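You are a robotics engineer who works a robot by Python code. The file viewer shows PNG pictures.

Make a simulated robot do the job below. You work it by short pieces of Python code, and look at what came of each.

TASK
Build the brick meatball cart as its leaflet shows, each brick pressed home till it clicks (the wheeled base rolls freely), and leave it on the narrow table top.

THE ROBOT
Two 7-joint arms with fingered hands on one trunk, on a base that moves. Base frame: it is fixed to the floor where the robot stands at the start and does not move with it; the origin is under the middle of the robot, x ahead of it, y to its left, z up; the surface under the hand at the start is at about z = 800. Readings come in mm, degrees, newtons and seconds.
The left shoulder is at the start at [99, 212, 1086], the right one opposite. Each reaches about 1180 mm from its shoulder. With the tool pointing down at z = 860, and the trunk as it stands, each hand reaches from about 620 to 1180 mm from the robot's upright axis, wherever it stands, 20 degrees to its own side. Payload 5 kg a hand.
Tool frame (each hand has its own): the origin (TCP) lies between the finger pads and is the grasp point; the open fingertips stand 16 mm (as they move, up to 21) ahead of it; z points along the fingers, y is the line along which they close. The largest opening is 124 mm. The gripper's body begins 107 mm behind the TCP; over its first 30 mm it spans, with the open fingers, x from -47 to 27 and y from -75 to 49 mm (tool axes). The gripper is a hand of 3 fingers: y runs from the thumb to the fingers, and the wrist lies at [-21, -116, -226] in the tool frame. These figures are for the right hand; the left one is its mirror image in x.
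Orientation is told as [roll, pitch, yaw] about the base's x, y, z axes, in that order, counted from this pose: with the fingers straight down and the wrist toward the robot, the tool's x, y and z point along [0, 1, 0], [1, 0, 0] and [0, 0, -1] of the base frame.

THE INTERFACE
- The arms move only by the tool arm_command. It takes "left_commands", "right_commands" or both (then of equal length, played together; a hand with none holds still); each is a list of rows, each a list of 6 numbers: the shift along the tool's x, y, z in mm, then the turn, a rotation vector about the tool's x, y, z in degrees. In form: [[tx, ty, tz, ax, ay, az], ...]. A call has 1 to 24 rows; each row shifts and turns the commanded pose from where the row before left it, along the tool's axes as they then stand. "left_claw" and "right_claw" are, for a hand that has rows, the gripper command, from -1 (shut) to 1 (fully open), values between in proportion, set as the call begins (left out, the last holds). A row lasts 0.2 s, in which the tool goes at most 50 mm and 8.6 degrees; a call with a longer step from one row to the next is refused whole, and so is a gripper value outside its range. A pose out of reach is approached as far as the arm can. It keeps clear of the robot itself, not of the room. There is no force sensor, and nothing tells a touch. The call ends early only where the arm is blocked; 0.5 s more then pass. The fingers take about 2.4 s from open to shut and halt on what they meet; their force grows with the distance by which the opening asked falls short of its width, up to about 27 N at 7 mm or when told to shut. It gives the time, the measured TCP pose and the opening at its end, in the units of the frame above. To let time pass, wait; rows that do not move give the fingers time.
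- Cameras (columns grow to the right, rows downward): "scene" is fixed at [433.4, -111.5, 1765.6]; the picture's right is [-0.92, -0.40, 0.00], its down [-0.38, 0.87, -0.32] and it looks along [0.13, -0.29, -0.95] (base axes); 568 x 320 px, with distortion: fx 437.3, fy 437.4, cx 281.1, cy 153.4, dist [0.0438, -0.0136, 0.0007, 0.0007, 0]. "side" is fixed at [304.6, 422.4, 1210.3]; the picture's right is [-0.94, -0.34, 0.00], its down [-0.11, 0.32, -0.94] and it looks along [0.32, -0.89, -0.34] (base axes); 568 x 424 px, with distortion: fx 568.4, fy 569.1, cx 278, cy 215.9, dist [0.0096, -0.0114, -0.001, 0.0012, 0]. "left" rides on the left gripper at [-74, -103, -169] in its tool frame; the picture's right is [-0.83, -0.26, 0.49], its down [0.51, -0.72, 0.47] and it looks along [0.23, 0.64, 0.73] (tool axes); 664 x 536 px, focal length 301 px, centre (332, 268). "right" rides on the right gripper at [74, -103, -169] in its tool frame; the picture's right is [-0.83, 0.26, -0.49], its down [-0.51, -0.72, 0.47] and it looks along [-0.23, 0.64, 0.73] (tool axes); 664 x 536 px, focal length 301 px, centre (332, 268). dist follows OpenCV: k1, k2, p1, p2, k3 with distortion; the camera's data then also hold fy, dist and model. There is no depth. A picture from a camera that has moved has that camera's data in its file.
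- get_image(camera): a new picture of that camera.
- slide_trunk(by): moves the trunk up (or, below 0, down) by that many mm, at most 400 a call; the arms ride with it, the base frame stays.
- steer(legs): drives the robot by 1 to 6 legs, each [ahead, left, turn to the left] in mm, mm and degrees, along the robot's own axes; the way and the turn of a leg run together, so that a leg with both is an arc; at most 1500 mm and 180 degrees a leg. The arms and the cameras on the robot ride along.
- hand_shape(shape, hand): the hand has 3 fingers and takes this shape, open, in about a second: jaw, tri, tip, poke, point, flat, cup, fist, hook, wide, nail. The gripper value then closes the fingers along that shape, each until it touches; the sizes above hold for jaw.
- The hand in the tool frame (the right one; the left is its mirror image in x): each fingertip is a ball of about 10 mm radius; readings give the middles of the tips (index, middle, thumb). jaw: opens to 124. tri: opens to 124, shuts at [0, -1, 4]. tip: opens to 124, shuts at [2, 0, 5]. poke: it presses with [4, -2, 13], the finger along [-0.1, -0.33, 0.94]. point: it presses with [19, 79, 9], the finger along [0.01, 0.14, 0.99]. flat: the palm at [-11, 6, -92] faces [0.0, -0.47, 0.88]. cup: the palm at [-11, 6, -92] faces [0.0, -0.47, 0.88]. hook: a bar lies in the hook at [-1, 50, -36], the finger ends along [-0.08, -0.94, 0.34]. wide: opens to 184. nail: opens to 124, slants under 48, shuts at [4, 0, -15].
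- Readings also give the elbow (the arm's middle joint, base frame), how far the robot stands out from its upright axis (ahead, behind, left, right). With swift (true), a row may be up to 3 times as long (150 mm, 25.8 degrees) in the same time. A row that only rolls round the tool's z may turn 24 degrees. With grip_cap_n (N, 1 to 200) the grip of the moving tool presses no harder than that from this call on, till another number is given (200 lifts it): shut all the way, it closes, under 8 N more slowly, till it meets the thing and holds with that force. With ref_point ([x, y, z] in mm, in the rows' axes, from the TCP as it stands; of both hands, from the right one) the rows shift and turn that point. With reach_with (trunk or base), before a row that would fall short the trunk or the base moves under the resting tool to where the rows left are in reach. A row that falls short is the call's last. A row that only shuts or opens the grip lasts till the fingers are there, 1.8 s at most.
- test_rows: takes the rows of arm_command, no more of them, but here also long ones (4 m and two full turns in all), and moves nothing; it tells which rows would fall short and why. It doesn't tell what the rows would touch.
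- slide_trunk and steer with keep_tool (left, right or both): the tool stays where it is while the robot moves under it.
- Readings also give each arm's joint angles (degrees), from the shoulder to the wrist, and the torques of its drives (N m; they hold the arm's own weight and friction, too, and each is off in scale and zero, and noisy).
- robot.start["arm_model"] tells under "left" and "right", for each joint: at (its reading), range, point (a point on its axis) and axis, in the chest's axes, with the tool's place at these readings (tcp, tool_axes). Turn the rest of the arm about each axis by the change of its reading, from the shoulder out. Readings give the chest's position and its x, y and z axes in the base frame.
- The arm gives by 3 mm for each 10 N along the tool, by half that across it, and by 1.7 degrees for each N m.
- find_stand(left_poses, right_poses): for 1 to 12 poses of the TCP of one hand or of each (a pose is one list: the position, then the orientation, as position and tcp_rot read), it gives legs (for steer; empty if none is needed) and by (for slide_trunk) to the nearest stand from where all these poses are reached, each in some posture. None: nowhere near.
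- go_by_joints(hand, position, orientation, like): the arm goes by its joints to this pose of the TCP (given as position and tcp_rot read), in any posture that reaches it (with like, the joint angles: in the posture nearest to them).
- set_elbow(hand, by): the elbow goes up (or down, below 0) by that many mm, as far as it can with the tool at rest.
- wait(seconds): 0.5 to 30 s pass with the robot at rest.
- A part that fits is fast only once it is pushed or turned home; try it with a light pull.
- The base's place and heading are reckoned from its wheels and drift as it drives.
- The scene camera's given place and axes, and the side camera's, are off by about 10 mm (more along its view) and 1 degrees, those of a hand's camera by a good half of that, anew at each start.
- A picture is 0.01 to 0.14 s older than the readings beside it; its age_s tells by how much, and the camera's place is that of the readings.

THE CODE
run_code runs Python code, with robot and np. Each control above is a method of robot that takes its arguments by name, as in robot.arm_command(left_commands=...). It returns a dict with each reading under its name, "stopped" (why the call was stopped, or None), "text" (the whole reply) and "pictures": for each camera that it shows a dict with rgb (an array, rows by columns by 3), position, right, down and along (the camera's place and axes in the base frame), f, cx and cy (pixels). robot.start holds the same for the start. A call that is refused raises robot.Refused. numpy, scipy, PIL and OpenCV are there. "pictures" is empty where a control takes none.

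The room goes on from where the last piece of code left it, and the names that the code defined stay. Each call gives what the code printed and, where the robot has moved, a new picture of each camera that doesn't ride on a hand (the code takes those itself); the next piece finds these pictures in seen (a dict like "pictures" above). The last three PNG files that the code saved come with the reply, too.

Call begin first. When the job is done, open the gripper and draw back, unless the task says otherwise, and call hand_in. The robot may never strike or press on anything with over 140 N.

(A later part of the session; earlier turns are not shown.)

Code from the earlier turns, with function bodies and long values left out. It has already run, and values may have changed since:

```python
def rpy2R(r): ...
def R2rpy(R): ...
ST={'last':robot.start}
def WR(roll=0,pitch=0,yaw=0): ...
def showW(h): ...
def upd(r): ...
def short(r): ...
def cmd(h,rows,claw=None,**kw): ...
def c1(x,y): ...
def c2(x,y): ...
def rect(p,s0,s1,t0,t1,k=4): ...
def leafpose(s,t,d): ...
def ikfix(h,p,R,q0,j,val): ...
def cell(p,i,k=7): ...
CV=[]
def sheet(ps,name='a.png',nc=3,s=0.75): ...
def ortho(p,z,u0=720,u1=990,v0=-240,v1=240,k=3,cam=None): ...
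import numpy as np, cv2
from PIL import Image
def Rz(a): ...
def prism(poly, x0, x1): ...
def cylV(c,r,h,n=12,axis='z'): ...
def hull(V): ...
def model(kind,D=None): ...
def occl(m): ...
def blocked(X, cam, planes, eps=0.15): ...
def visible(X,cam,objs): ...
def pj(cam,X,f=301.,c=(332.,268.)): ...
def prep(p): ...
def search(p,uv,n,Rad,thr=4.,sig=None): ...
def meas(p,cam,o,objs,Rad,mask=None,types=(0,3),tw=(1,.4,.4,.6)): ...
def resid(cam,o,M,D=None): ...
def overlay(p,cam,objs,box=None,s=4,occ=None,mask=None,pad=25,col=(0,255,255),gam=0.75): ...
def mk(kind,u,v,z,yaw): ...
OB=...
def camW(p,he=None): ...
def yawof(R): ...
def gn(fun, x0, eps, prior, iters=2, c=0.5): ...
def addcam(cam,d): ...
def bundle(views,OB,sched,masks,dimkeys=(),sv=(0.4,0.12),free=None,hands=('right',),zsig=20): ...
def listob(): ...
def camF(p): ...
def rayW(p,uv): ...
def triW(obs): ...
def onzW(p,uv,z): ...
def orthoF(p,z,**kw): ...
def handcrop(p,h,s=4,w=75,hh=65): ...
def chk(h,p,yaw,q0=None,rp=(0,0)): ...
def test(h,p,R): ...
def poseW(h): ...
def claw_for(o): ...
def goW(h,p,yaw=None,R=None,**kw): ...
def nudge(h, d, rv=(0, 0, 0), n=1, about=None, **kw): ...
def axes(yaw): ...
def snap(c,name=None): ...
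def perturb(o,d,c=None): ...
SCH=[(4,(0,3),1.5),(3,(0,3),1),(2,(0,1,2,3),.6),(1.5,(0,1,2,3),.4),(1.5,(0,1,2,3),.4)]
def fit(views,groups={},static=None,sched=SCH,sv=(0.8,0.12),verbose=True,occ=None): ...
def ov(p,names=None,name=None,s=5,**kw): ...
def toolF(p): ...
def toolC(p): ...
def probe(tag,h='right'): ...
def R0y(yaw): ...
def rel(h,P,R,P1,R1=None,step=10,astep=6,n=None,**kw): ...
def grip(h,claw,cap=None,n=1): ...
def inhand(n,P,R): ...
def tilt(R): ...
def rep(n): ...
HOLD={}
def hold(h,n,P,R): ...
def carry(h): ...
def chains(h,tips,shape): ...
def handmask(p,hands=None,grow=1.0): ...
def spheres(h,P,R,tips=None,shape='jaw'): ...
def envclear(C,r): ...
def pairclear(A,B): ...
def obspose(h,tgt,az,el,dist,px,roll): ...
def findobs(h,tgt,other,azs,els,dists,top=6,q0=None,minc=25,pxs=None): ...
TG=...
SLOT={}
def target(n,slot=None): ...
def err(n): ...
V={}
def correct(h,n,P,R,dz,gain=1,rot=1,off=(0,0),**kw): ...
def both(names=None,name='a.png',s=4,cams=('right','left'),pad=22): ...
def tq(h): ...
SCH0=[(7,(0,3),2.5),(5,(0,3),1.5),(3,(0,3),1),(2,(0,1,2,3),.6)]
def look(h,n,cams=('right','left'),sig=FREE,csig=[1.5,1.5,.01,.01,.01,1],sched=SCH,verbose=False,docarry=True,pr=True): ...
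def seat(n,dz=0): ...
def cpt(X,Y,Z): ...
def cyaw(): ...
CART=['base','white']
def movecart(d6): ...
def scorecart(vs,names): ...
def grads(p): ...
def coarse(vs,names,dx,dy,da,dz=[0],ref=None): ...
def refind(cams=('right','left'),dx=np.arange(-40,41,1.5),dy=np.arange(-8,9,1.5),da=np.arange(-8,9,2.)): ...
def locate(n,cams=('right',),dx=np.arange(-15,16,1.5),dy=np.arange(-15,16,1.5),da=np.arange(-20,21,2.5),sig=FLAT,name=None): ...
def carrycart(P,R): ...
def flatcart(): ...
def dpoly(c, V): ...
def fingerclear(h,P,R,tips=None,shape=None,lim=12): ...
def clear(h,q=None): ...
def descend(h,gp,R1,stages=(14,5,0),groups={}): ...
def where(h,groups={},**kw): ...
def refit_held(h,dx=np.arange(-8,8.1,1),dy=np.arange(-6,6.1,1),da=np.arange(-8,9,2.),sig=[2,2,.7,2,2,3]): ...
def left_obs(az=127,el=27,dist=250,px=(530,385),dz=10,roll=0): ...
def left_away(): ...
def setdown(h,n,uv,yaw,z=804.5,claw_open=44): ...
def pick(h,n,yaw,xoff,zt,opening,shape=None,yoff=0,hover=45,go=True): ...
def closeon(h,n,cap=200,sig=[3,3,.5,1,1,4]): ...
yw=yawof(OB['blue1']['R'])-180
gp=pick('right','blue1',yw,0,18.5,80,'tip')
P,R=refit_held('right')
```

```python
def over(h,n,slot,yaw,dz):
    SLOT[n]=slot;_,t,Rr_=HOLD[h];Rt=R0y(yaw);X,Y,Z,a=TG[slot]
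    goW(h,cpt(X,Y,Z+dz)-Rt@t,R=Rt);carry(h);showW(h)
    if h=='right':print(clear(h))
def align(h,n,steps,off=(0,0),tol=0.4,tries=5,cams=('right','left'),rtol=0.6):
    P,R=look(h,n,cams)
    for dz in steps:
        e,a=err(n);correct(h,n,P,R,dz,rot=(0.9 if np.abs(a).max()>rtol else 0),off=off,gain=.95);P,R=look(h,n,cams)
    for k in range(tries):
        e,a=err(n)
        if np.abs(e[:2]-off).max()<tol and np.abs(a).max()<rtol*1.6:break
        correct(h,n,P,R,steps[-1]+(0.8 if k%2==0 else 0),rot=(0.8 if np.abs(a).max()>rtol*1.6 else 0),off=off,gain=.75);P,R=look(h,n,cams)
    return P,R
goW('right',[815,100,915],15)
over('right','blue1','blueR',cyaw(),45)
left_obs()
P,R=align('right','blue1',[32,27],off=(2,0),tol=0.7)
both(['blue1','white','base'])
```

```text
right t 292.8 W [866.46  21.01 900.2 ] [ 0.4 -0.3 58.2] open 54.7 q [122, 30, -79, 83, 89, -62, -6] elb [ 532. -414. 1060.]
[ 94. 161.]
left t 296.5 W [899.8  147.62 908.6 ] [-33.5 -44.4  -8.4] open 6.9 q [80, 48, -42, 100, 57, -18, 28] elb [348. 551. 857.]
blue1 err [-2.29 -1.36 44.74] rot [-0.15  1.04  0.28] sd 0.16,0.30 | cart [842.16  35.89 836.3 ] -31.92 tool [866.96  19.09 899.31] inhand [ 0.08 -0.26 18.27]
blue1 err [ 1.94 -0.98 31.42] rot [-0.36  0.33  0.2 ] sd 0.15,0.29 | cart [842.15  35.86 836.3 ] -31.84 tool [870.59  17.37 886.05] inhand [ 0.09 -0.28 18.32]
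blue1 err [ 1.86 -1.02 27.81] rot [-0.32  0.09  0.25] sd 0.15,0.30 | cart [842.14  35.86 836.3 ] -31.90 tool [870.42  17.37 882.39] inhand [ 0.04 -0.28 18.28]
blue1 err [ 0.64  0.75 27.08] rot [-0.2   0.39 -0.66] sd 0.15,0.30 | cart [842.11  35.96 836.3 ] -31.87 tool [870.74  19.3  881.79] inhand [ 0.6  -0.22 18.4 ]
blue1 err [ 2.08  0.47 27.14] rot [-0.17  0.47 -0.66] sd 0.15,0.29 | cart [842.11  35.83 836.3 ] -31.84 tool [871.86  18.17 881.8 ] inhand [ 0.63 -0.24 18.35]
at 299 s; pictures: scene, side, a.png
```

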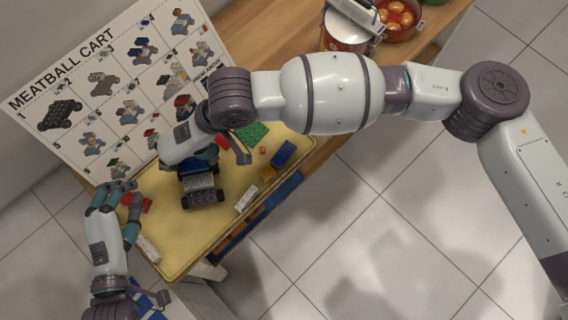

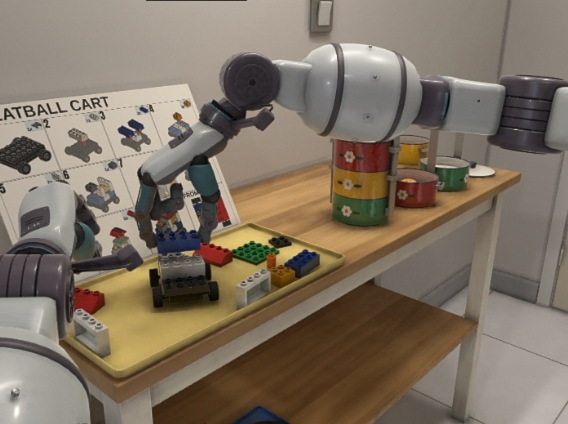

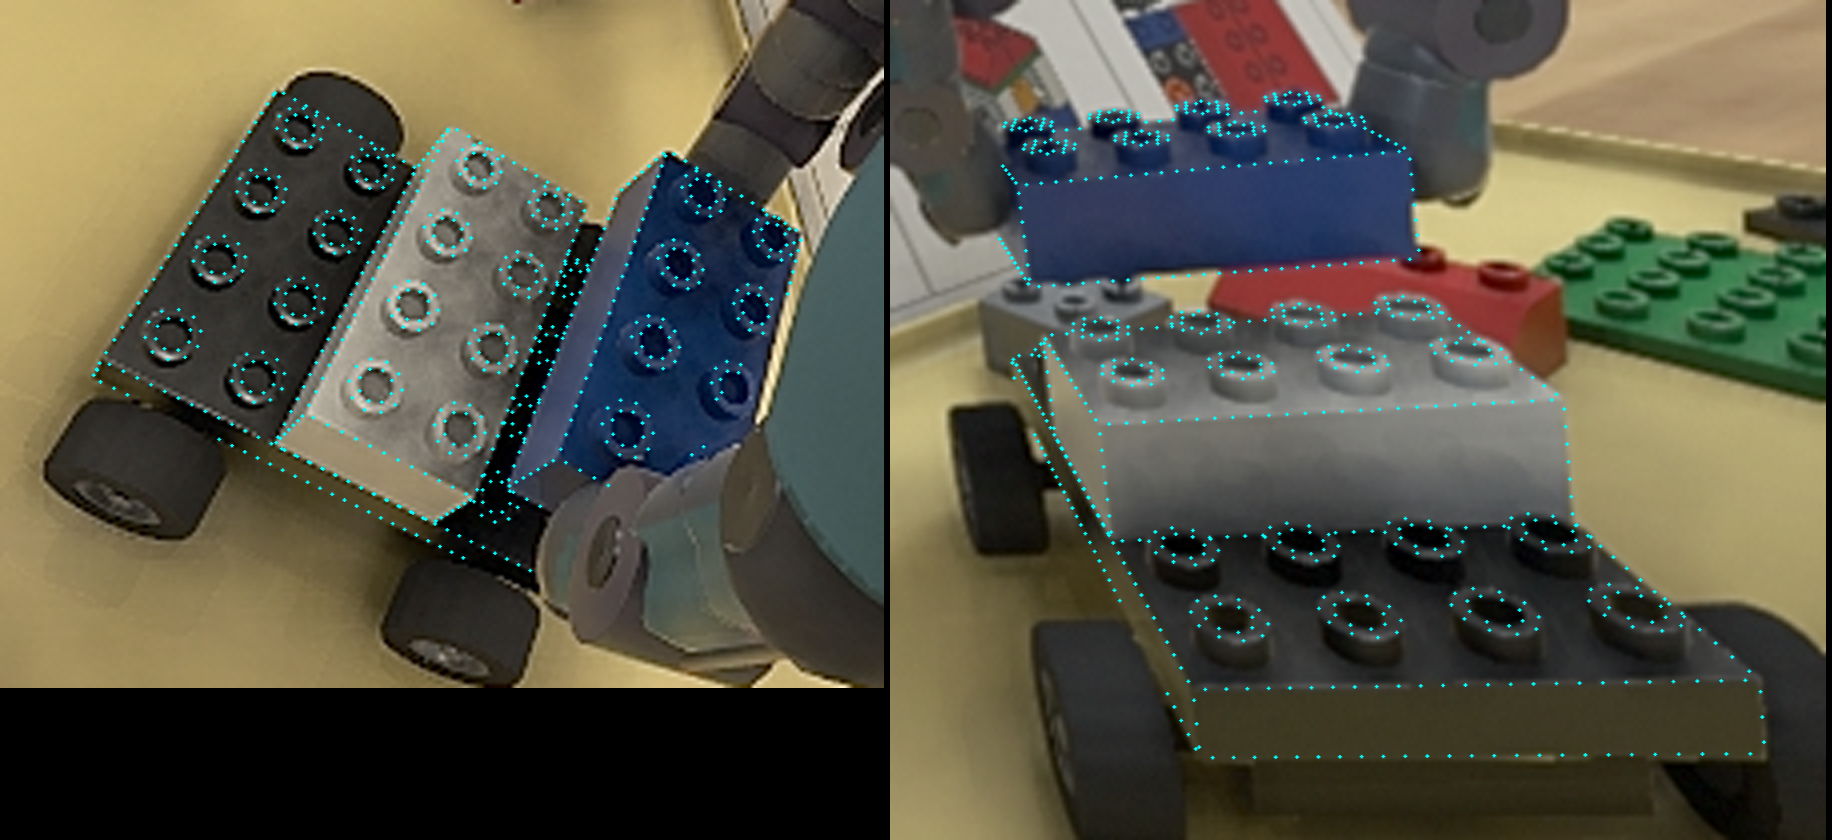

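```python
b0=mk('base',842.17,17.85,836.29,-31.04)
def wheelov(p,b,ax=33.,zc=-17.3,rw=14.5,y0=33.5,y1=46.5,s=6):
    pts=[]
    for sx in(-1,1):
        for sy in(-1,1):
            a=np.arange(24)*np.pi/12
            for y in(y0,y1):pts+=[(sx*ax+rw*np.cos(t),sy*y,zc+rw*np.sin(t)) for t in a]
            pts.append((sx*ax,sy*y1,zc))
    uv=pj(camF(p),np.array(pts)@b['R'].T+b['t']);box=np.r_[uv.min(0)-10,uv.max(0)+10].astype(int).clip(0,[664,536,664,536])
    im=(255*(p['rgb'][box[1]:box[3],box[0]:box[2]]/255.)**.55).astype('u1');im=cv2.resize(im,None,fx=s,fy=s,interpolation=cv2.INTER_CUBIC)
    for x,y in uv:cv2.circle(im,(int((x-box[0]+.5)*s),int((y-box[1]+.5)*s)),2,(0,255,255),-1)
    return im
Image.fromarray(wheelov(CV[7],b0)).save('a.png');Image.fromarray(wheelov(CV[1],b0)).save('b.png')
```

```text
at 299 s; pictures: a.png, b.png
```

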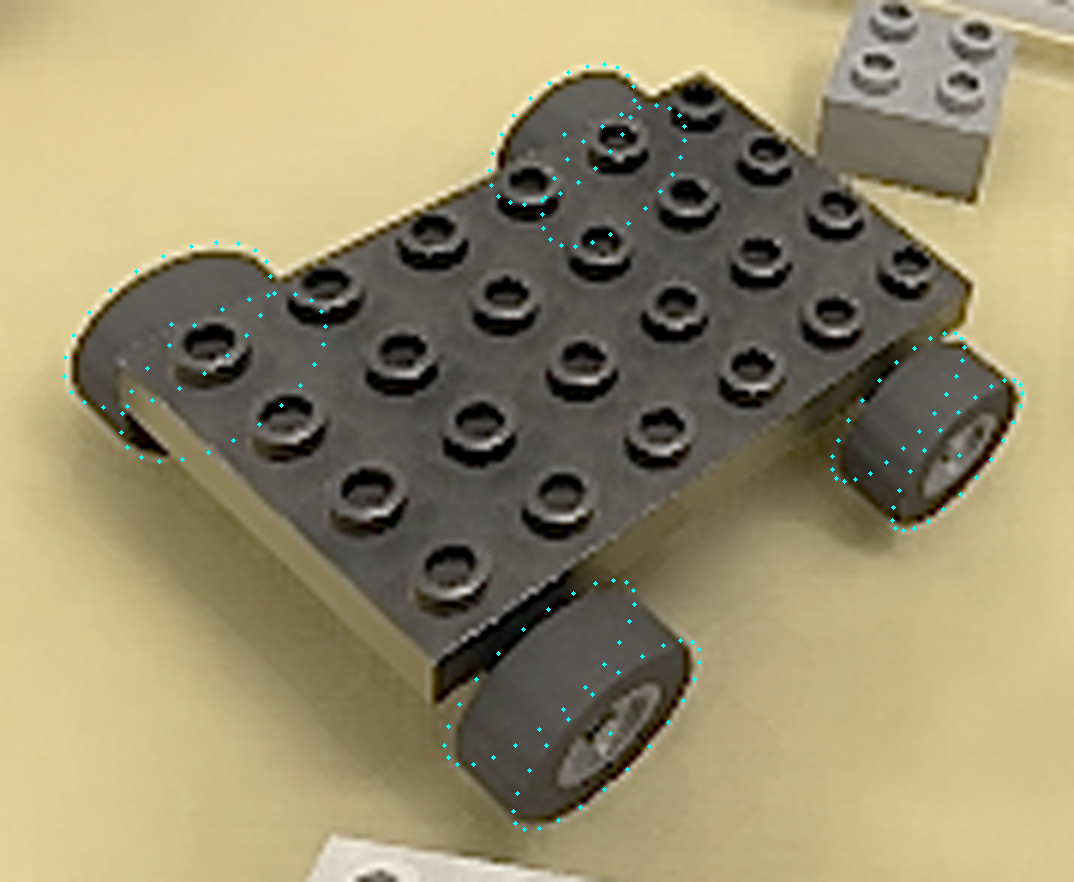

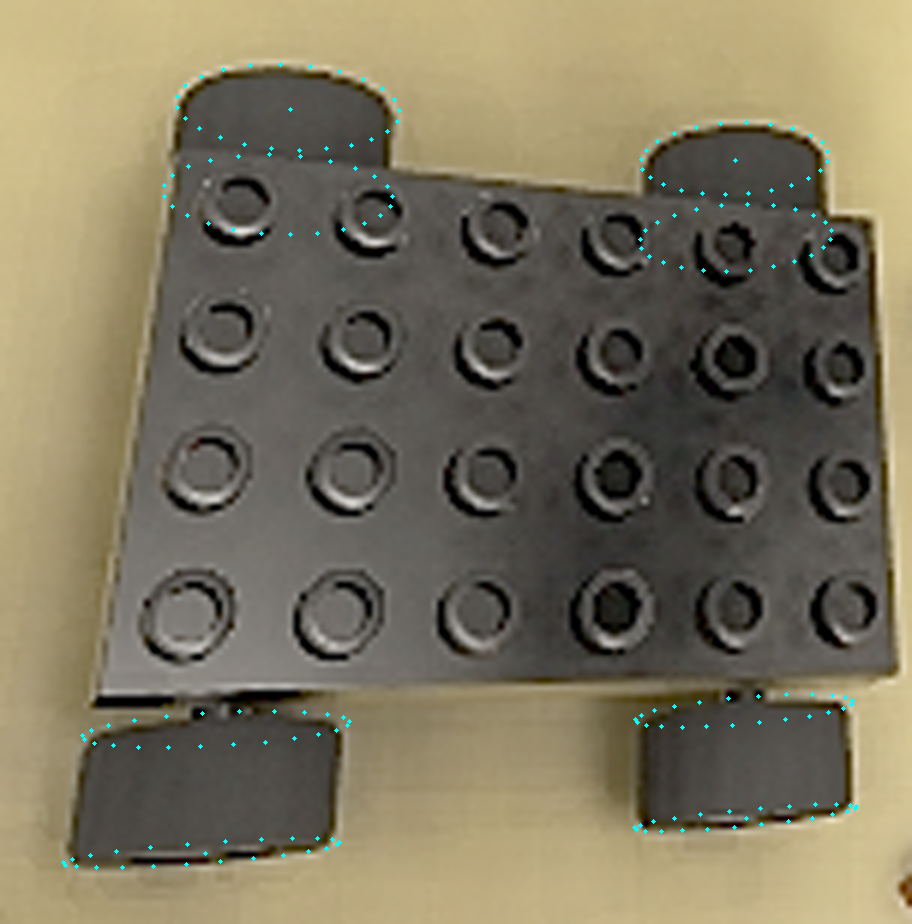

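```python
P,R=align('right','blue1',[22,14],off=(1.6,0),tol=0.8,tries=2,rtol=0.7)
P,R=align('right','blue1',[9,6.5],off=(0.5,0),tol=0.45,tries=5,rtol=0.7)
both(['blue1','white','base'])
```

```text
blue1 err [ 2.09  0.48 27.13] rot [-0.16  0.44 -0.66] sd 0.15,0.30 | cart [842.12  35.81 836.3 ] -31.85 tool [871.87  18.16 881.78] inhand [ 0.63 -0.24 18.34]
blue1 err [ 1.98 -0.68 21.76] rot [-0.23  0.46 -0.67] sd 0.14,0.30 | cart [842.11  35.91 836.31] -31.85 tool [871.21  17.37 876.37] inhand [ 0.65 -0.29 18.3 ]
blue1 err [ 1.83  0.81 14.24] rot [-0.37  0.2  -0.93] sd 0.16,0.31 | cart [842.13  35.99 836.31] -31.83 tool [871.36  18.44 869.13] inhand [ 0.53  0.25 18.57]
blue1 err [ 0.6   0.27 14.11] rot [-0.39  0.16 -0.89] sd 0.17,0.32 | cart [842.11  35.98 836.31] -31.84 tool [870.02  18.61 868.94] inhand [ 0.54  0.24 18.52]
blue1 err [ 1.6  -0.   13.99] rot [-0.46  0.27 -0.88] sd 0.15,0.31 | cart [842.13  35.85 836.31] -31.80 tool [870.82  17.83 868.79] inhand [ 0.53  0.1  18.49]
blue1 err [ 1.61  0.01 13.98] rot [-0.45  0.25 -0.88] sd 0.15,0.30 | cart [842.13  35.85 836.31] -31.80 tool [870.83  17.83 868.79] inhand [ 0.51  0.12 18.5 ]
blue1 err [1.49 0.58 9.14] rot [ 0.19 -0.47  0.73] sd 0.17,0.33 | cart [842.08  35.9  836.31] -31.83 tool [870.31  18.6  863.96] inhand [-0.08  0.13 18.52]
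blue1 err [ 0.78 -0.81  6.04] rot [-0.26 -0.07  0.21] sd 0.18,0.34 | cart [842.03  36.06 836.31] -31.88 tool [869.03  17.96 860.98] inhand [-0.19  0.21 18.63]
blue1 err [0.89 0.25 7.16] rot [-0.26 -0.13  0.47] sd 0.18,0.34 | cart [842.05  35.93 836.31] -31.85 tool [869.65  18.76 862.05] inhand [-0.29  0.16 18.58]
at 303 s; pictures: scene, side, a.png
```

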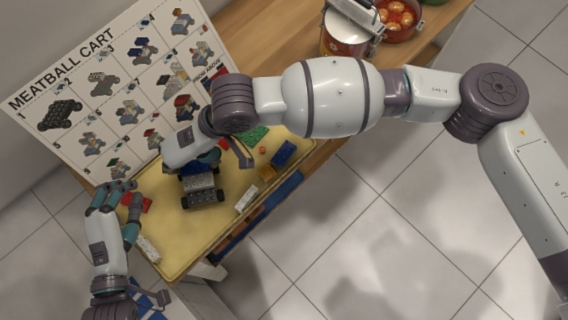

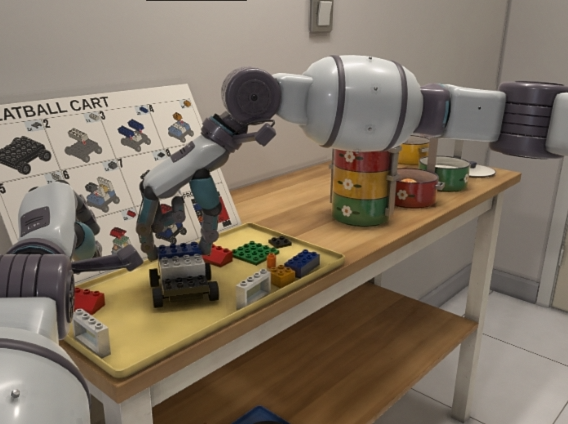

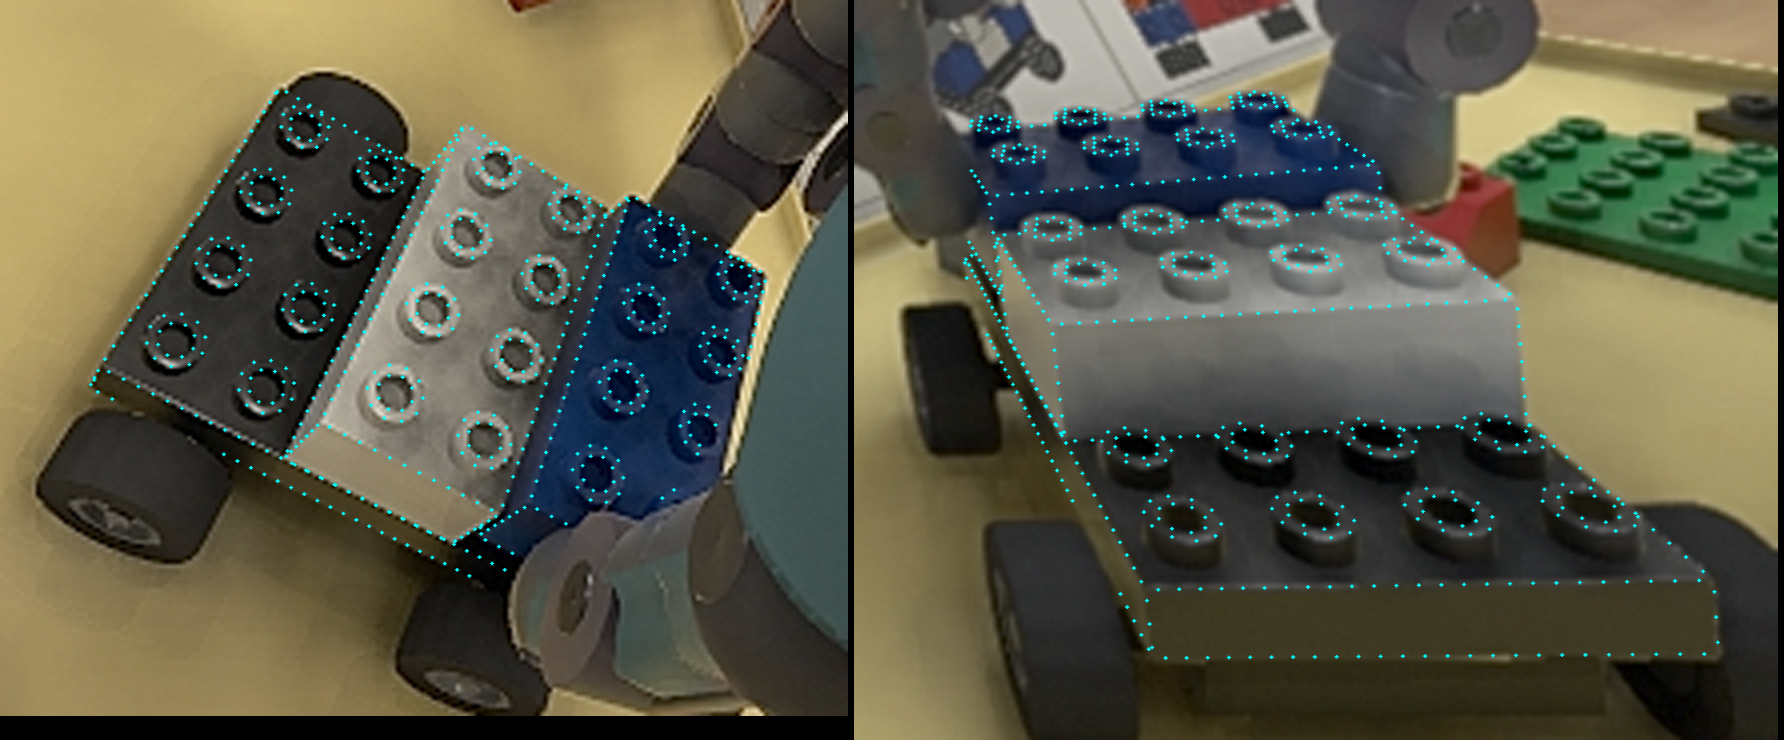

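```python
CS=[1.5,1.5,.3,.3,1.,1]
def engage(h,n,maxn=5,step=1.3,cams=('right','left'),off=(0,0)):
    P,R=look(h,n,cams,pr=False);z0=err(n)[0][2];tot=0
    for i in range(maxn):
        e,a=err(n);d=-OB['base']['R']@np.r_[(e[:2]-off)*0.5,0]*(e[2]>4.9)+[0,0,-step]
        r=nudge(h,d);tot+=step;P,R=look(h,n,cams);e,a=err(n)
        if short(r) or tot-(z0-e[2])>1.8:break
    print('  engaged: defl',round(tot-(z0-e[2]),1));return P,R
P,R=engage('right','blue1',off=(0.3,0))
both(['blue1','white','base'])
upd(robot.hand_shape(shape='poke',hand='left'));showW('left');print(ST['last']['left_fingertips'])
snap('left','b.png');snap('right','c.png')
```

```text
blue1 err [-0.06  0.26  6.11] rot [-0.35  0.01  0.28] sd 0.17,0.33 | cart [841.84  36.   836.31] -31.85 tool [868.83  19.33 860.85] inhand [-0.1   0.05 18.43]
blue1 err [ 0.8  -1.02  4.96] rot [-0.21 -0.13 -0.  ] sd 0.18,0.34 | cart [841.79  36.24 836.31] -31.87 tool [868.75  17.89 859.93] inhand [-0.11  0.23 18.64]
blue1 err [ 0.07 -0.07  3.85] rot [-0.19 -0.04 -0.24] sd 0.18,0.35 | cart [841.7   36.34 836.31] -31.45 tool [868.83  19.48 858.6 ] inhand [-0.03  0.05 18.43]
blue1 err [ 0.17 -0.1   3.52] rot [ 0.02 -0.05 -0.35] sd 0.18,0.35 | cart [842.49  35.93 836.31] -31.37 tool [869.55  18.95 858.3 ] inhand [-0.11  0.17 18.46]
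blue1 err [ 0.21 -0.11  3.48] rot [-0.03 -0.31 -0.28] sd 0.18,0.34 | cart [842.4   35.98 836.31] -31.41 tool [869.43  19.02 858.07] inhand [-0.18  0.14 18.27]
  engaged: defl 2.8
left t 307.2 W [899.52 148.04 909.9 ] [-33.7 -44.4  -8.6] open 0.0 q [80, 48, -42, 101, 57, -18, 28] elb [350. 552. 859.]
[[-5.8, -7.9, -0.2], [12.6, -3.5, -50.8], [-23.1, 4.9, -44.3]]
at 307 s; pictures: scene, side, a.png, b.png, c.png
```

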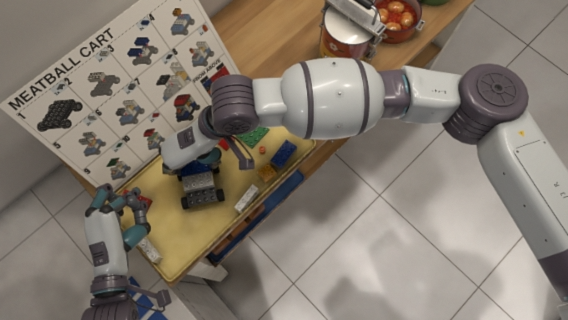

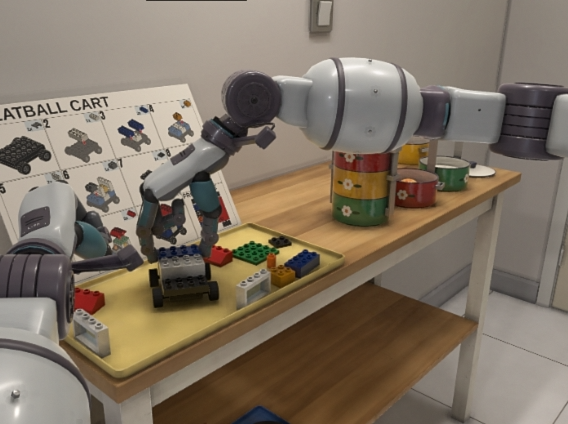

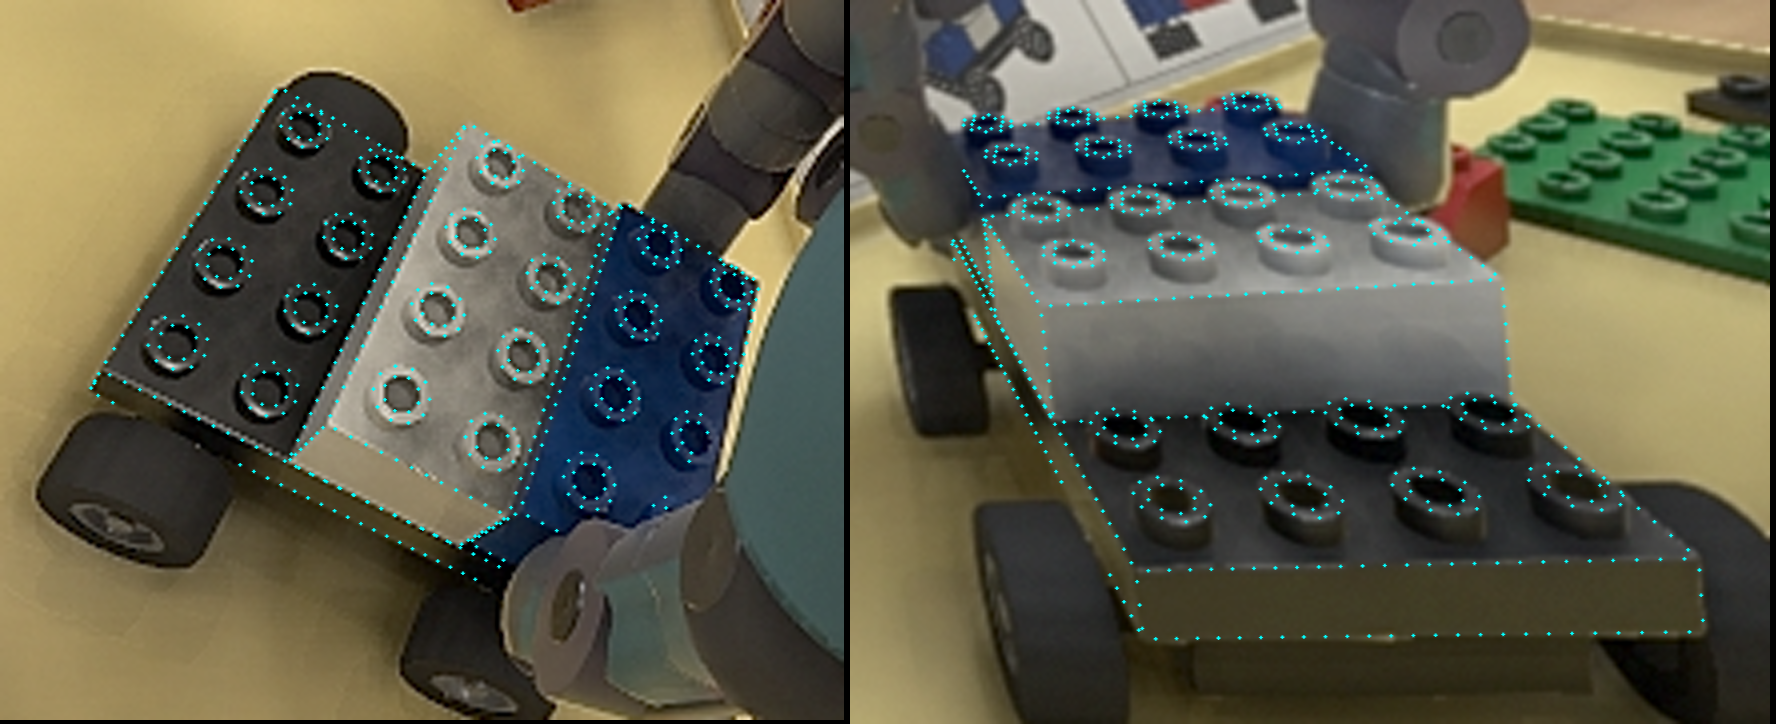

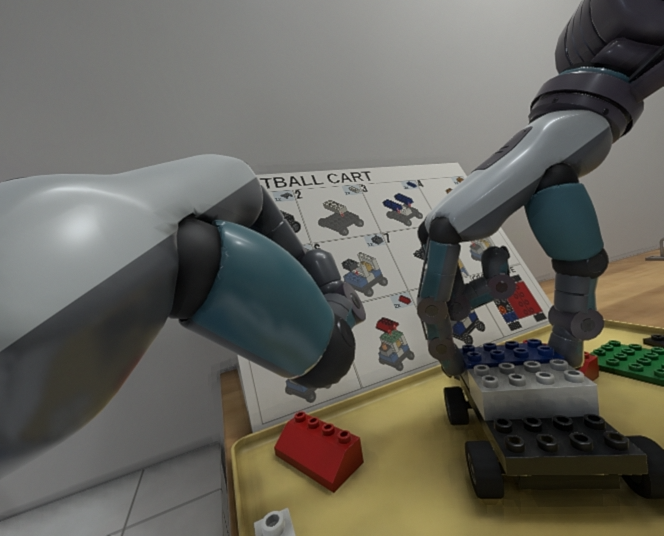

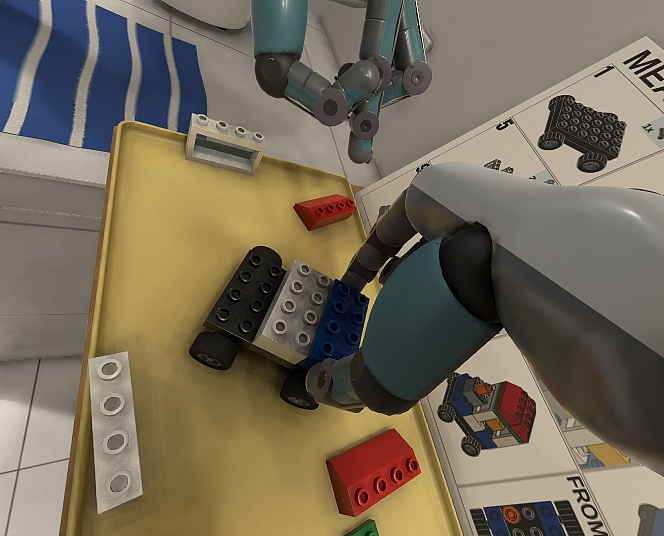

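```python
_ch=chains
def chains(h,tips,shape):
    if shape!='poke':return _ch(h,tips,shape)
    sx=1 if h=='right' else -1;I,M,T=[np.array(t,float) for t in tips]
    return [[(T,11),(np.array([20*sx,-15,-32.]),14),(np.array([8*sx,-50,-58.]),17),(np.array([4*sx,-45,-85.]),22),(np.array([5*sx,-33,-112.]),20)],
            [(I,10),(I+[0,15,-17],11),(I+[3*sx,35,-40],12),(np.array([10*sx,30,-100.]),13)],[(M,10),(M+[0,15,14],11),(M+[0,42,12],12)]]
def cur_spheres(h):
    P,R=poseW(h);return spheres(h,P,R,shape=ST['last'][h+'_shape'])
HR=rpy2R([0,-33,-45])
def holdpose(X,Y,Z,R=None):
    R=HR if R is None else R
    return cpt(X,Y,Z)-R@np.array(ST['last']['left_fingertips'][0])
hp=holdpose(-33,0,12)
print(hp,pairclear(spheres('left',hp,HR,shape='poke'),cur_spheres('right')));fingerclear('left',hp,HR)
goW('left',[830,130,915],R=HR);showW('left')
goW('left',hp+[-5,5,22],R=HR);showW('left');print(pairclear(cur_spheres('left'),cur_spheres('right')))
P,R=look('right','blue1');Pl,Rl=toolF(V['left']);print(Pl,ST['last']['left_fingertips'],V['left']['dv'])
Image.fromarray(V['left']['rgb']).save('b.png');both(['blue1','white','base'],pad=60,s=3)
```

```text
[823.1   52.52 852.44] 33.91725081510813
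  clear: thumb0:floor 76.8 | index0:base -0.1,white 7.2,floor 33.8 | index1:base 9.5,white 5.6 | index2:white 9.7 | middle0:floor 78.6
left t 308.8 W [827.28 131.24 912.7 ] [  0.5 -32.8 -45. ] open 0.0 q [97, 56, -58, 108, 73, -32, 3] elb [364. 592. 957.]
left t 310.0 W [817.47  57.04 873.5 ] [ -0.3 -33.  -45. ] open 0.0 q [94, 49, -59, 110, 58, -33, 14] elb [388. 553. 924.]
26.12031071745689
blue1 err [1.12 1.97 0.98] rot [ 1.13 -0.02 -0.  ] sd 0.41,0.62 | cart [842.74  36.03 836.31] -31.91 tool [869.51  19.17 857.74] inhand [-1.36  1.97 20.45]
[817.45  55.94 874.1 ] [[-6.7, -7.3, 0.8], [13.0, -4.1, -57.2], [-23.7, 6.2, -43.8]] [-0.34 -0.78 -0.65 -0.08 -0.03 -0.17]
at 310 s; pictures: scene, side, b.png, a.png
```

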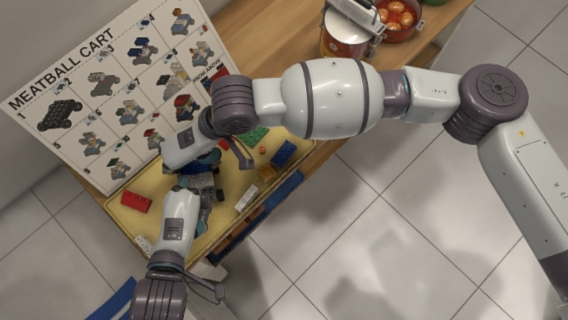

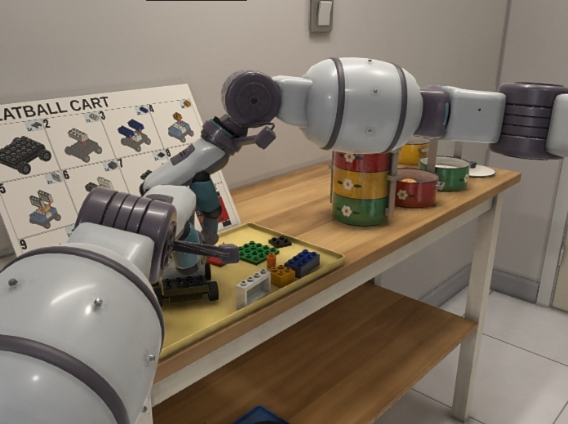

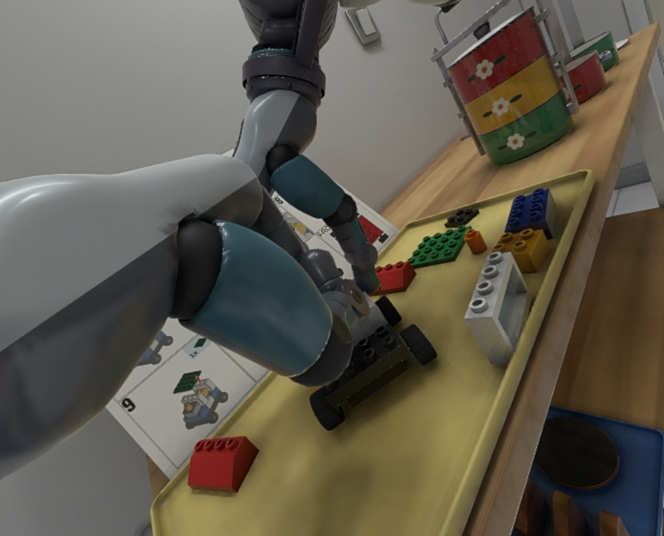

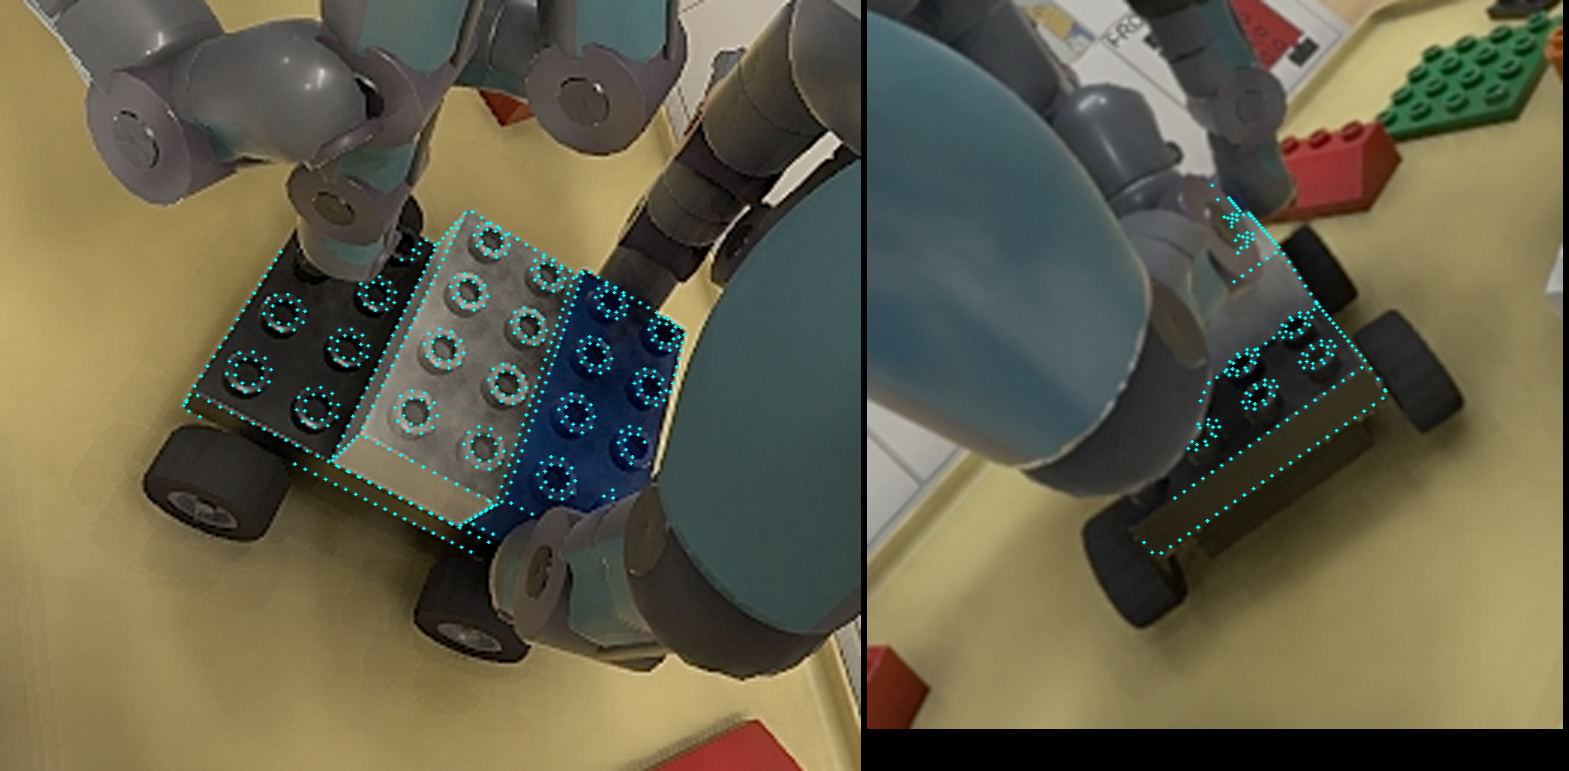

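```python
LAST={}
def lookz(h,n,cams=('right','left'),dz=None,pr=True,csig=[1.5,1.5,.05,.1,.6,1],tl=2):
    e,a=LAST.get(n,(np.array([0,0,3.6]),np.zeros(3)))
    for c in cams:V[c]=snap(c)
    vs=[V[c] for c in cams]
    cart=[k for k in CART if k!=n]
    fit(vs,{'c':(cart,csig)},static=[k for k in OB if k not in CART and k!=n],sched=SCH0+SCH[-1:],verbose=False)
    seat(n,e[2] if dz is None else dz);coarse_q(vs,n)
    x,sd=fit(vs,{'c':(cart,[.03]*6),'p':([n],[.1,.1,3,tl,tl,.2])},sched=SCH[1:],verbose=False)
    e,a=err(n);LAST[n]=(e,a);P,R=toolF(V[h])
    if h in HOLD:hold(h,n,P,R)
    if pr:print(f"{n} z {e[2]:.2f} xy {e[:2]} rot {a} sd {sd[8]:.2f} | cart {OB['base']['t']} {yawof(OB['base']['R']):.2f} tilt {tilt(OB['base']['R'])} tool {P}",HOLD[h][1] if h in HOLD else '')
    return P,R
def coarse_q(vs,n):
    import io,contextlib
    z=err(n)[0][2]
    with contextlib.redirect_stdout(io.StringIO()):coarse(vs,[n],[0],[0],[0],dz=np.arange(-0.5,6.1,0.5)-z)
def lefthold(X,Y,Z,push=2.5,R=None):
    Pl,Rl=toolF(V['left']);hp=holdpose(X,Y,Z,Rl)
    rel('left',Pl,Rl,hp+[0,0,5],step=8);Pl,Rl,_=where('left');z0=Pl[2];print(' left at',Pl,'want',hp)
    d=hp-Pl;tot=0
    for i in range(7):
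        nudge('left',[d[0]*(i==0),d[1]*(i==0),-2]);tot+=2;Pl,Rl,_=where('left');print('  left',Pl,'defl',round(tot-(z0-Pl[2]),1),ST['last']['left_fingertips'][0])
        if tot-(z0-Pl[2])>push:break
P,R=lookz('right','blue1')
lefthold(-32,0,12)
P,R=lookz('right','blue1');both(['blue1','white','base'],pad=60,s=3)
```

```text
blue1 z 3.40 xy [-0.01  0.  ] rot [ 0.27  0.37 -0.08] sd 0.23 | cart [842.76  36.05 836.33] -31.91 tilt [-0.03  0.08] tool [869.54  19.17 857.75] [-0.23  0.04 18.05]
 left at [825.69  53.49 858.06] want [824.39  53.67 852.97]
  left [823.96  53.86 856.05] defl -0.0 [-6.7, -7.3, 0.8]
  left [824.13  52.96 854.02] defl -0.0 [-6.7, -7.3, 0.8]
  left [824.19  53.74 852.09] defl 0.0 [-6.7, -7.3, 0.8]
  left [823.79  53.9  851.86] defl 1.8 [-5.6, -6.2, 1.9]
  left [822.19  54.17 848.37] defl 0.3 [-3.8, 5.6, 4.9]
  left [822.15  54.01 848.79] defl 2.7 [-4.6, 4.2, 4.9]
blue1 z 3.32 xy [-0.01  0.02] rot [ 0.15 -1.3  -0.08] sd 0.19 | cart [844.72  34.22 836.33] -31.25 tilt [-0.04 -0.04] tool [870.5   18.29 857.59] [-1.48  0.13 17.93]
at 317 s; pictures: scene, side, a.png
```

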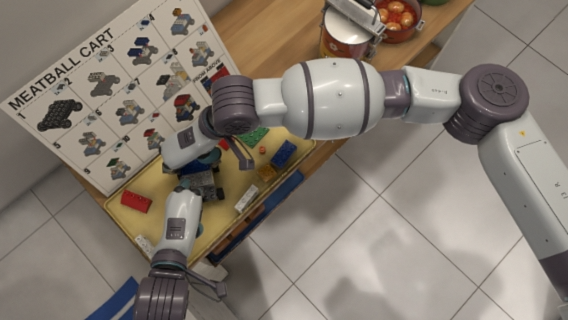

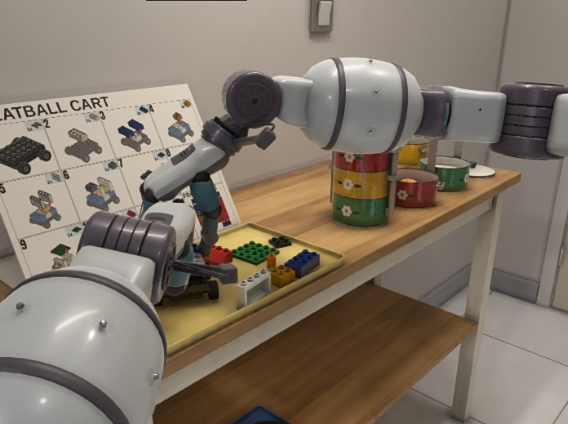

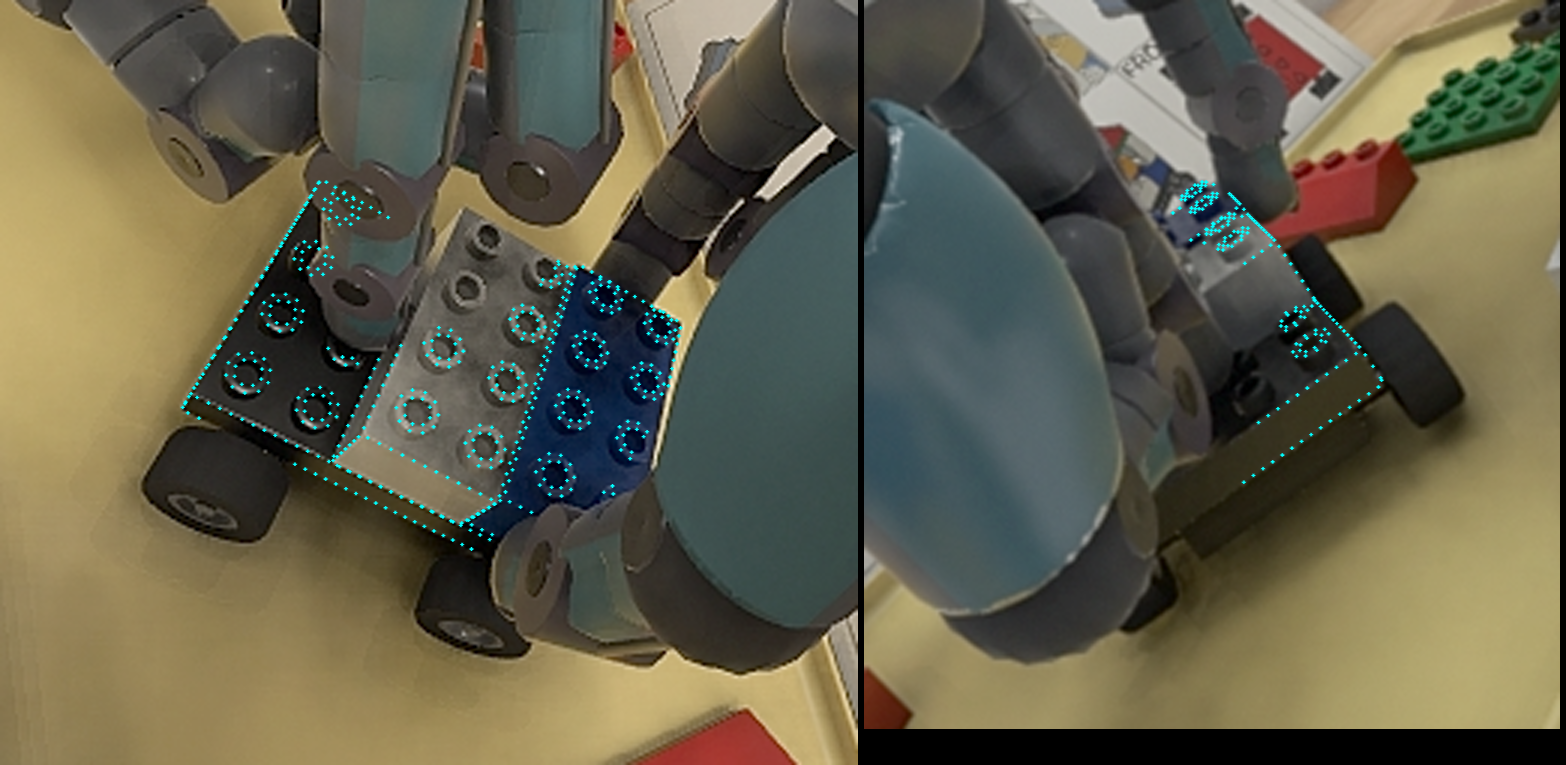

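```python
def press(h,n,nmax=10,step=2.5,cams=('right','left'),state=None,zdone=0.6,extra=1,maxdefl=24,slipmax=2.5,tl=2):
    P,R=lookz(h,n,cams,pr=False,tl=tl)
    S=state or dict(z0=P[2],tot=0,t0=tq(h),zin=HOLD[h][1][2] if h in HOLD else 0,done=0)
    for i in range(nmax):
        r=nudge(h,[0,0,-step]);S['tot']+=step;P,R=lookz(h,n,cams,tl=tl);e,a=LAST[n];S['defl']=S['tot']-(S['z0']-P[2])
        print(f"     defl {S['defl']:.1f} dtq {(tq(h)-S['t0'])[0]:.1f}",ST['last'][h+'_fingertips'][0::2])
        if e[2]<zdone:S['done']+=1
        if S['done']>extra or short(r) or S['defl']>maxdefl or np.abs(a[:2]).max()>6 or np.abs(tilt(OB['base']['R'])).max()>1.0 or (h in HOLD and S['zin']-HOLD[h][1][2]>slipmax):break
    return S
S=press('right','blue1',nmax=8)
both(['blue1','white','base'],pad=60,s=3)
```

```text
blue1 z 3.23 xy [-0.01  0.02] rot [ 0.17 -1.11 -0.08] sd 0.18 | cart [844.38  34.39 836.34] -31.28 tilt [-0.07 -0.04] tool [870.35  18.37 857.37] [-1.27  0.07 17.77]
     defl 2.4 dtq -2.7 [[-0.1, 37.7, 4.9], [-1.1, -39.1, 3.1]]
blue1 z 3.10 xy [-0.    0.02] rot [ 0.38 -0.3  -0.14] sd 0.19 | cart [842.36  35.85 836.36] -31.32 tilt [-0.09  0.09] tool [869.07  19.43 857.1 ] [-0.47  0.03 17.67]
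     defl 4.6 dtq -5.7 [[-0.1, 37.7, 4.9], [-0.5, -39.1, 3.9]]
blue1 z 2.73 xy [0.01 0.04] rot [ 0.45  1.29 -0.15] sd 0.19 | cart [840.75  36.71 836.36] -31.40 tilt [-0.09 -0.11] tool [868.4   20.19 856.46] [ 0.37 -0.45 17.29]
     defl 6.5 dtq -8.1 [[-0.2, 36.7, 5.2], [1.4, -40.4, 4.2]]
blue1 z 2.77 xy [-0.01  0.02] rot [ 0.66  2.62 -0.15] sd 0.19 | cart [839.33  37.63 836.37] -31.68 tilt [-0.08  0.23] tool [867.5   20.74 855.93] [ 0.98 -0.59 16.86]
     defl 8.4 dtq -12.0 [[-0.2, 36.7, 5.2], [1.4, -40.4, 4.2]]
blue1 z 0.99 xy [-0.03  0.02] rot [ 0.3  -1.37 -0.06] sd 0.24 | cart [839.26  37.66 836.38] -31.71 tilt [-0.08  0.25] tool [867.61  20.49 855.28] [ 1.34 -0.53 17.99]
     defl 10.3 dtq -15.5 [[-0.2, 36.7, 5.2], [2.1, -39.7, 3.0]]
blue1 z 0.49 xy [-0.03  0.02] rot [ 0.63 -0.81 -0.15] sd 0.21 | cart [840.89  36.65 836.38] -31.67 tilt [-0.07  0.19] tool [868.69  20.23 853.43] [ 0.45 -0.85 16.62]
     defl 10.9 dtq -14.5 [[-0.2, 36.7, 5.2], [0.0, -39.6, 2.5]]
blue1 z 0.03 xy [-0.03  0.04] rot [ 0.22 -0.38 -0.13] sd 0.19 | cart [840.71  36.5  836.38] -31.63 tilt [-0.07  0.01] tool [868.66  20.52 852.66] [ 0.39 -1.22 16.23]
     defl 12.7 dtq -17.0 [[-0.2, 36.7, 5.2], [0.0, -39.6, 2.5]]
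at 325 s; pictures: scene, side, a.png
```

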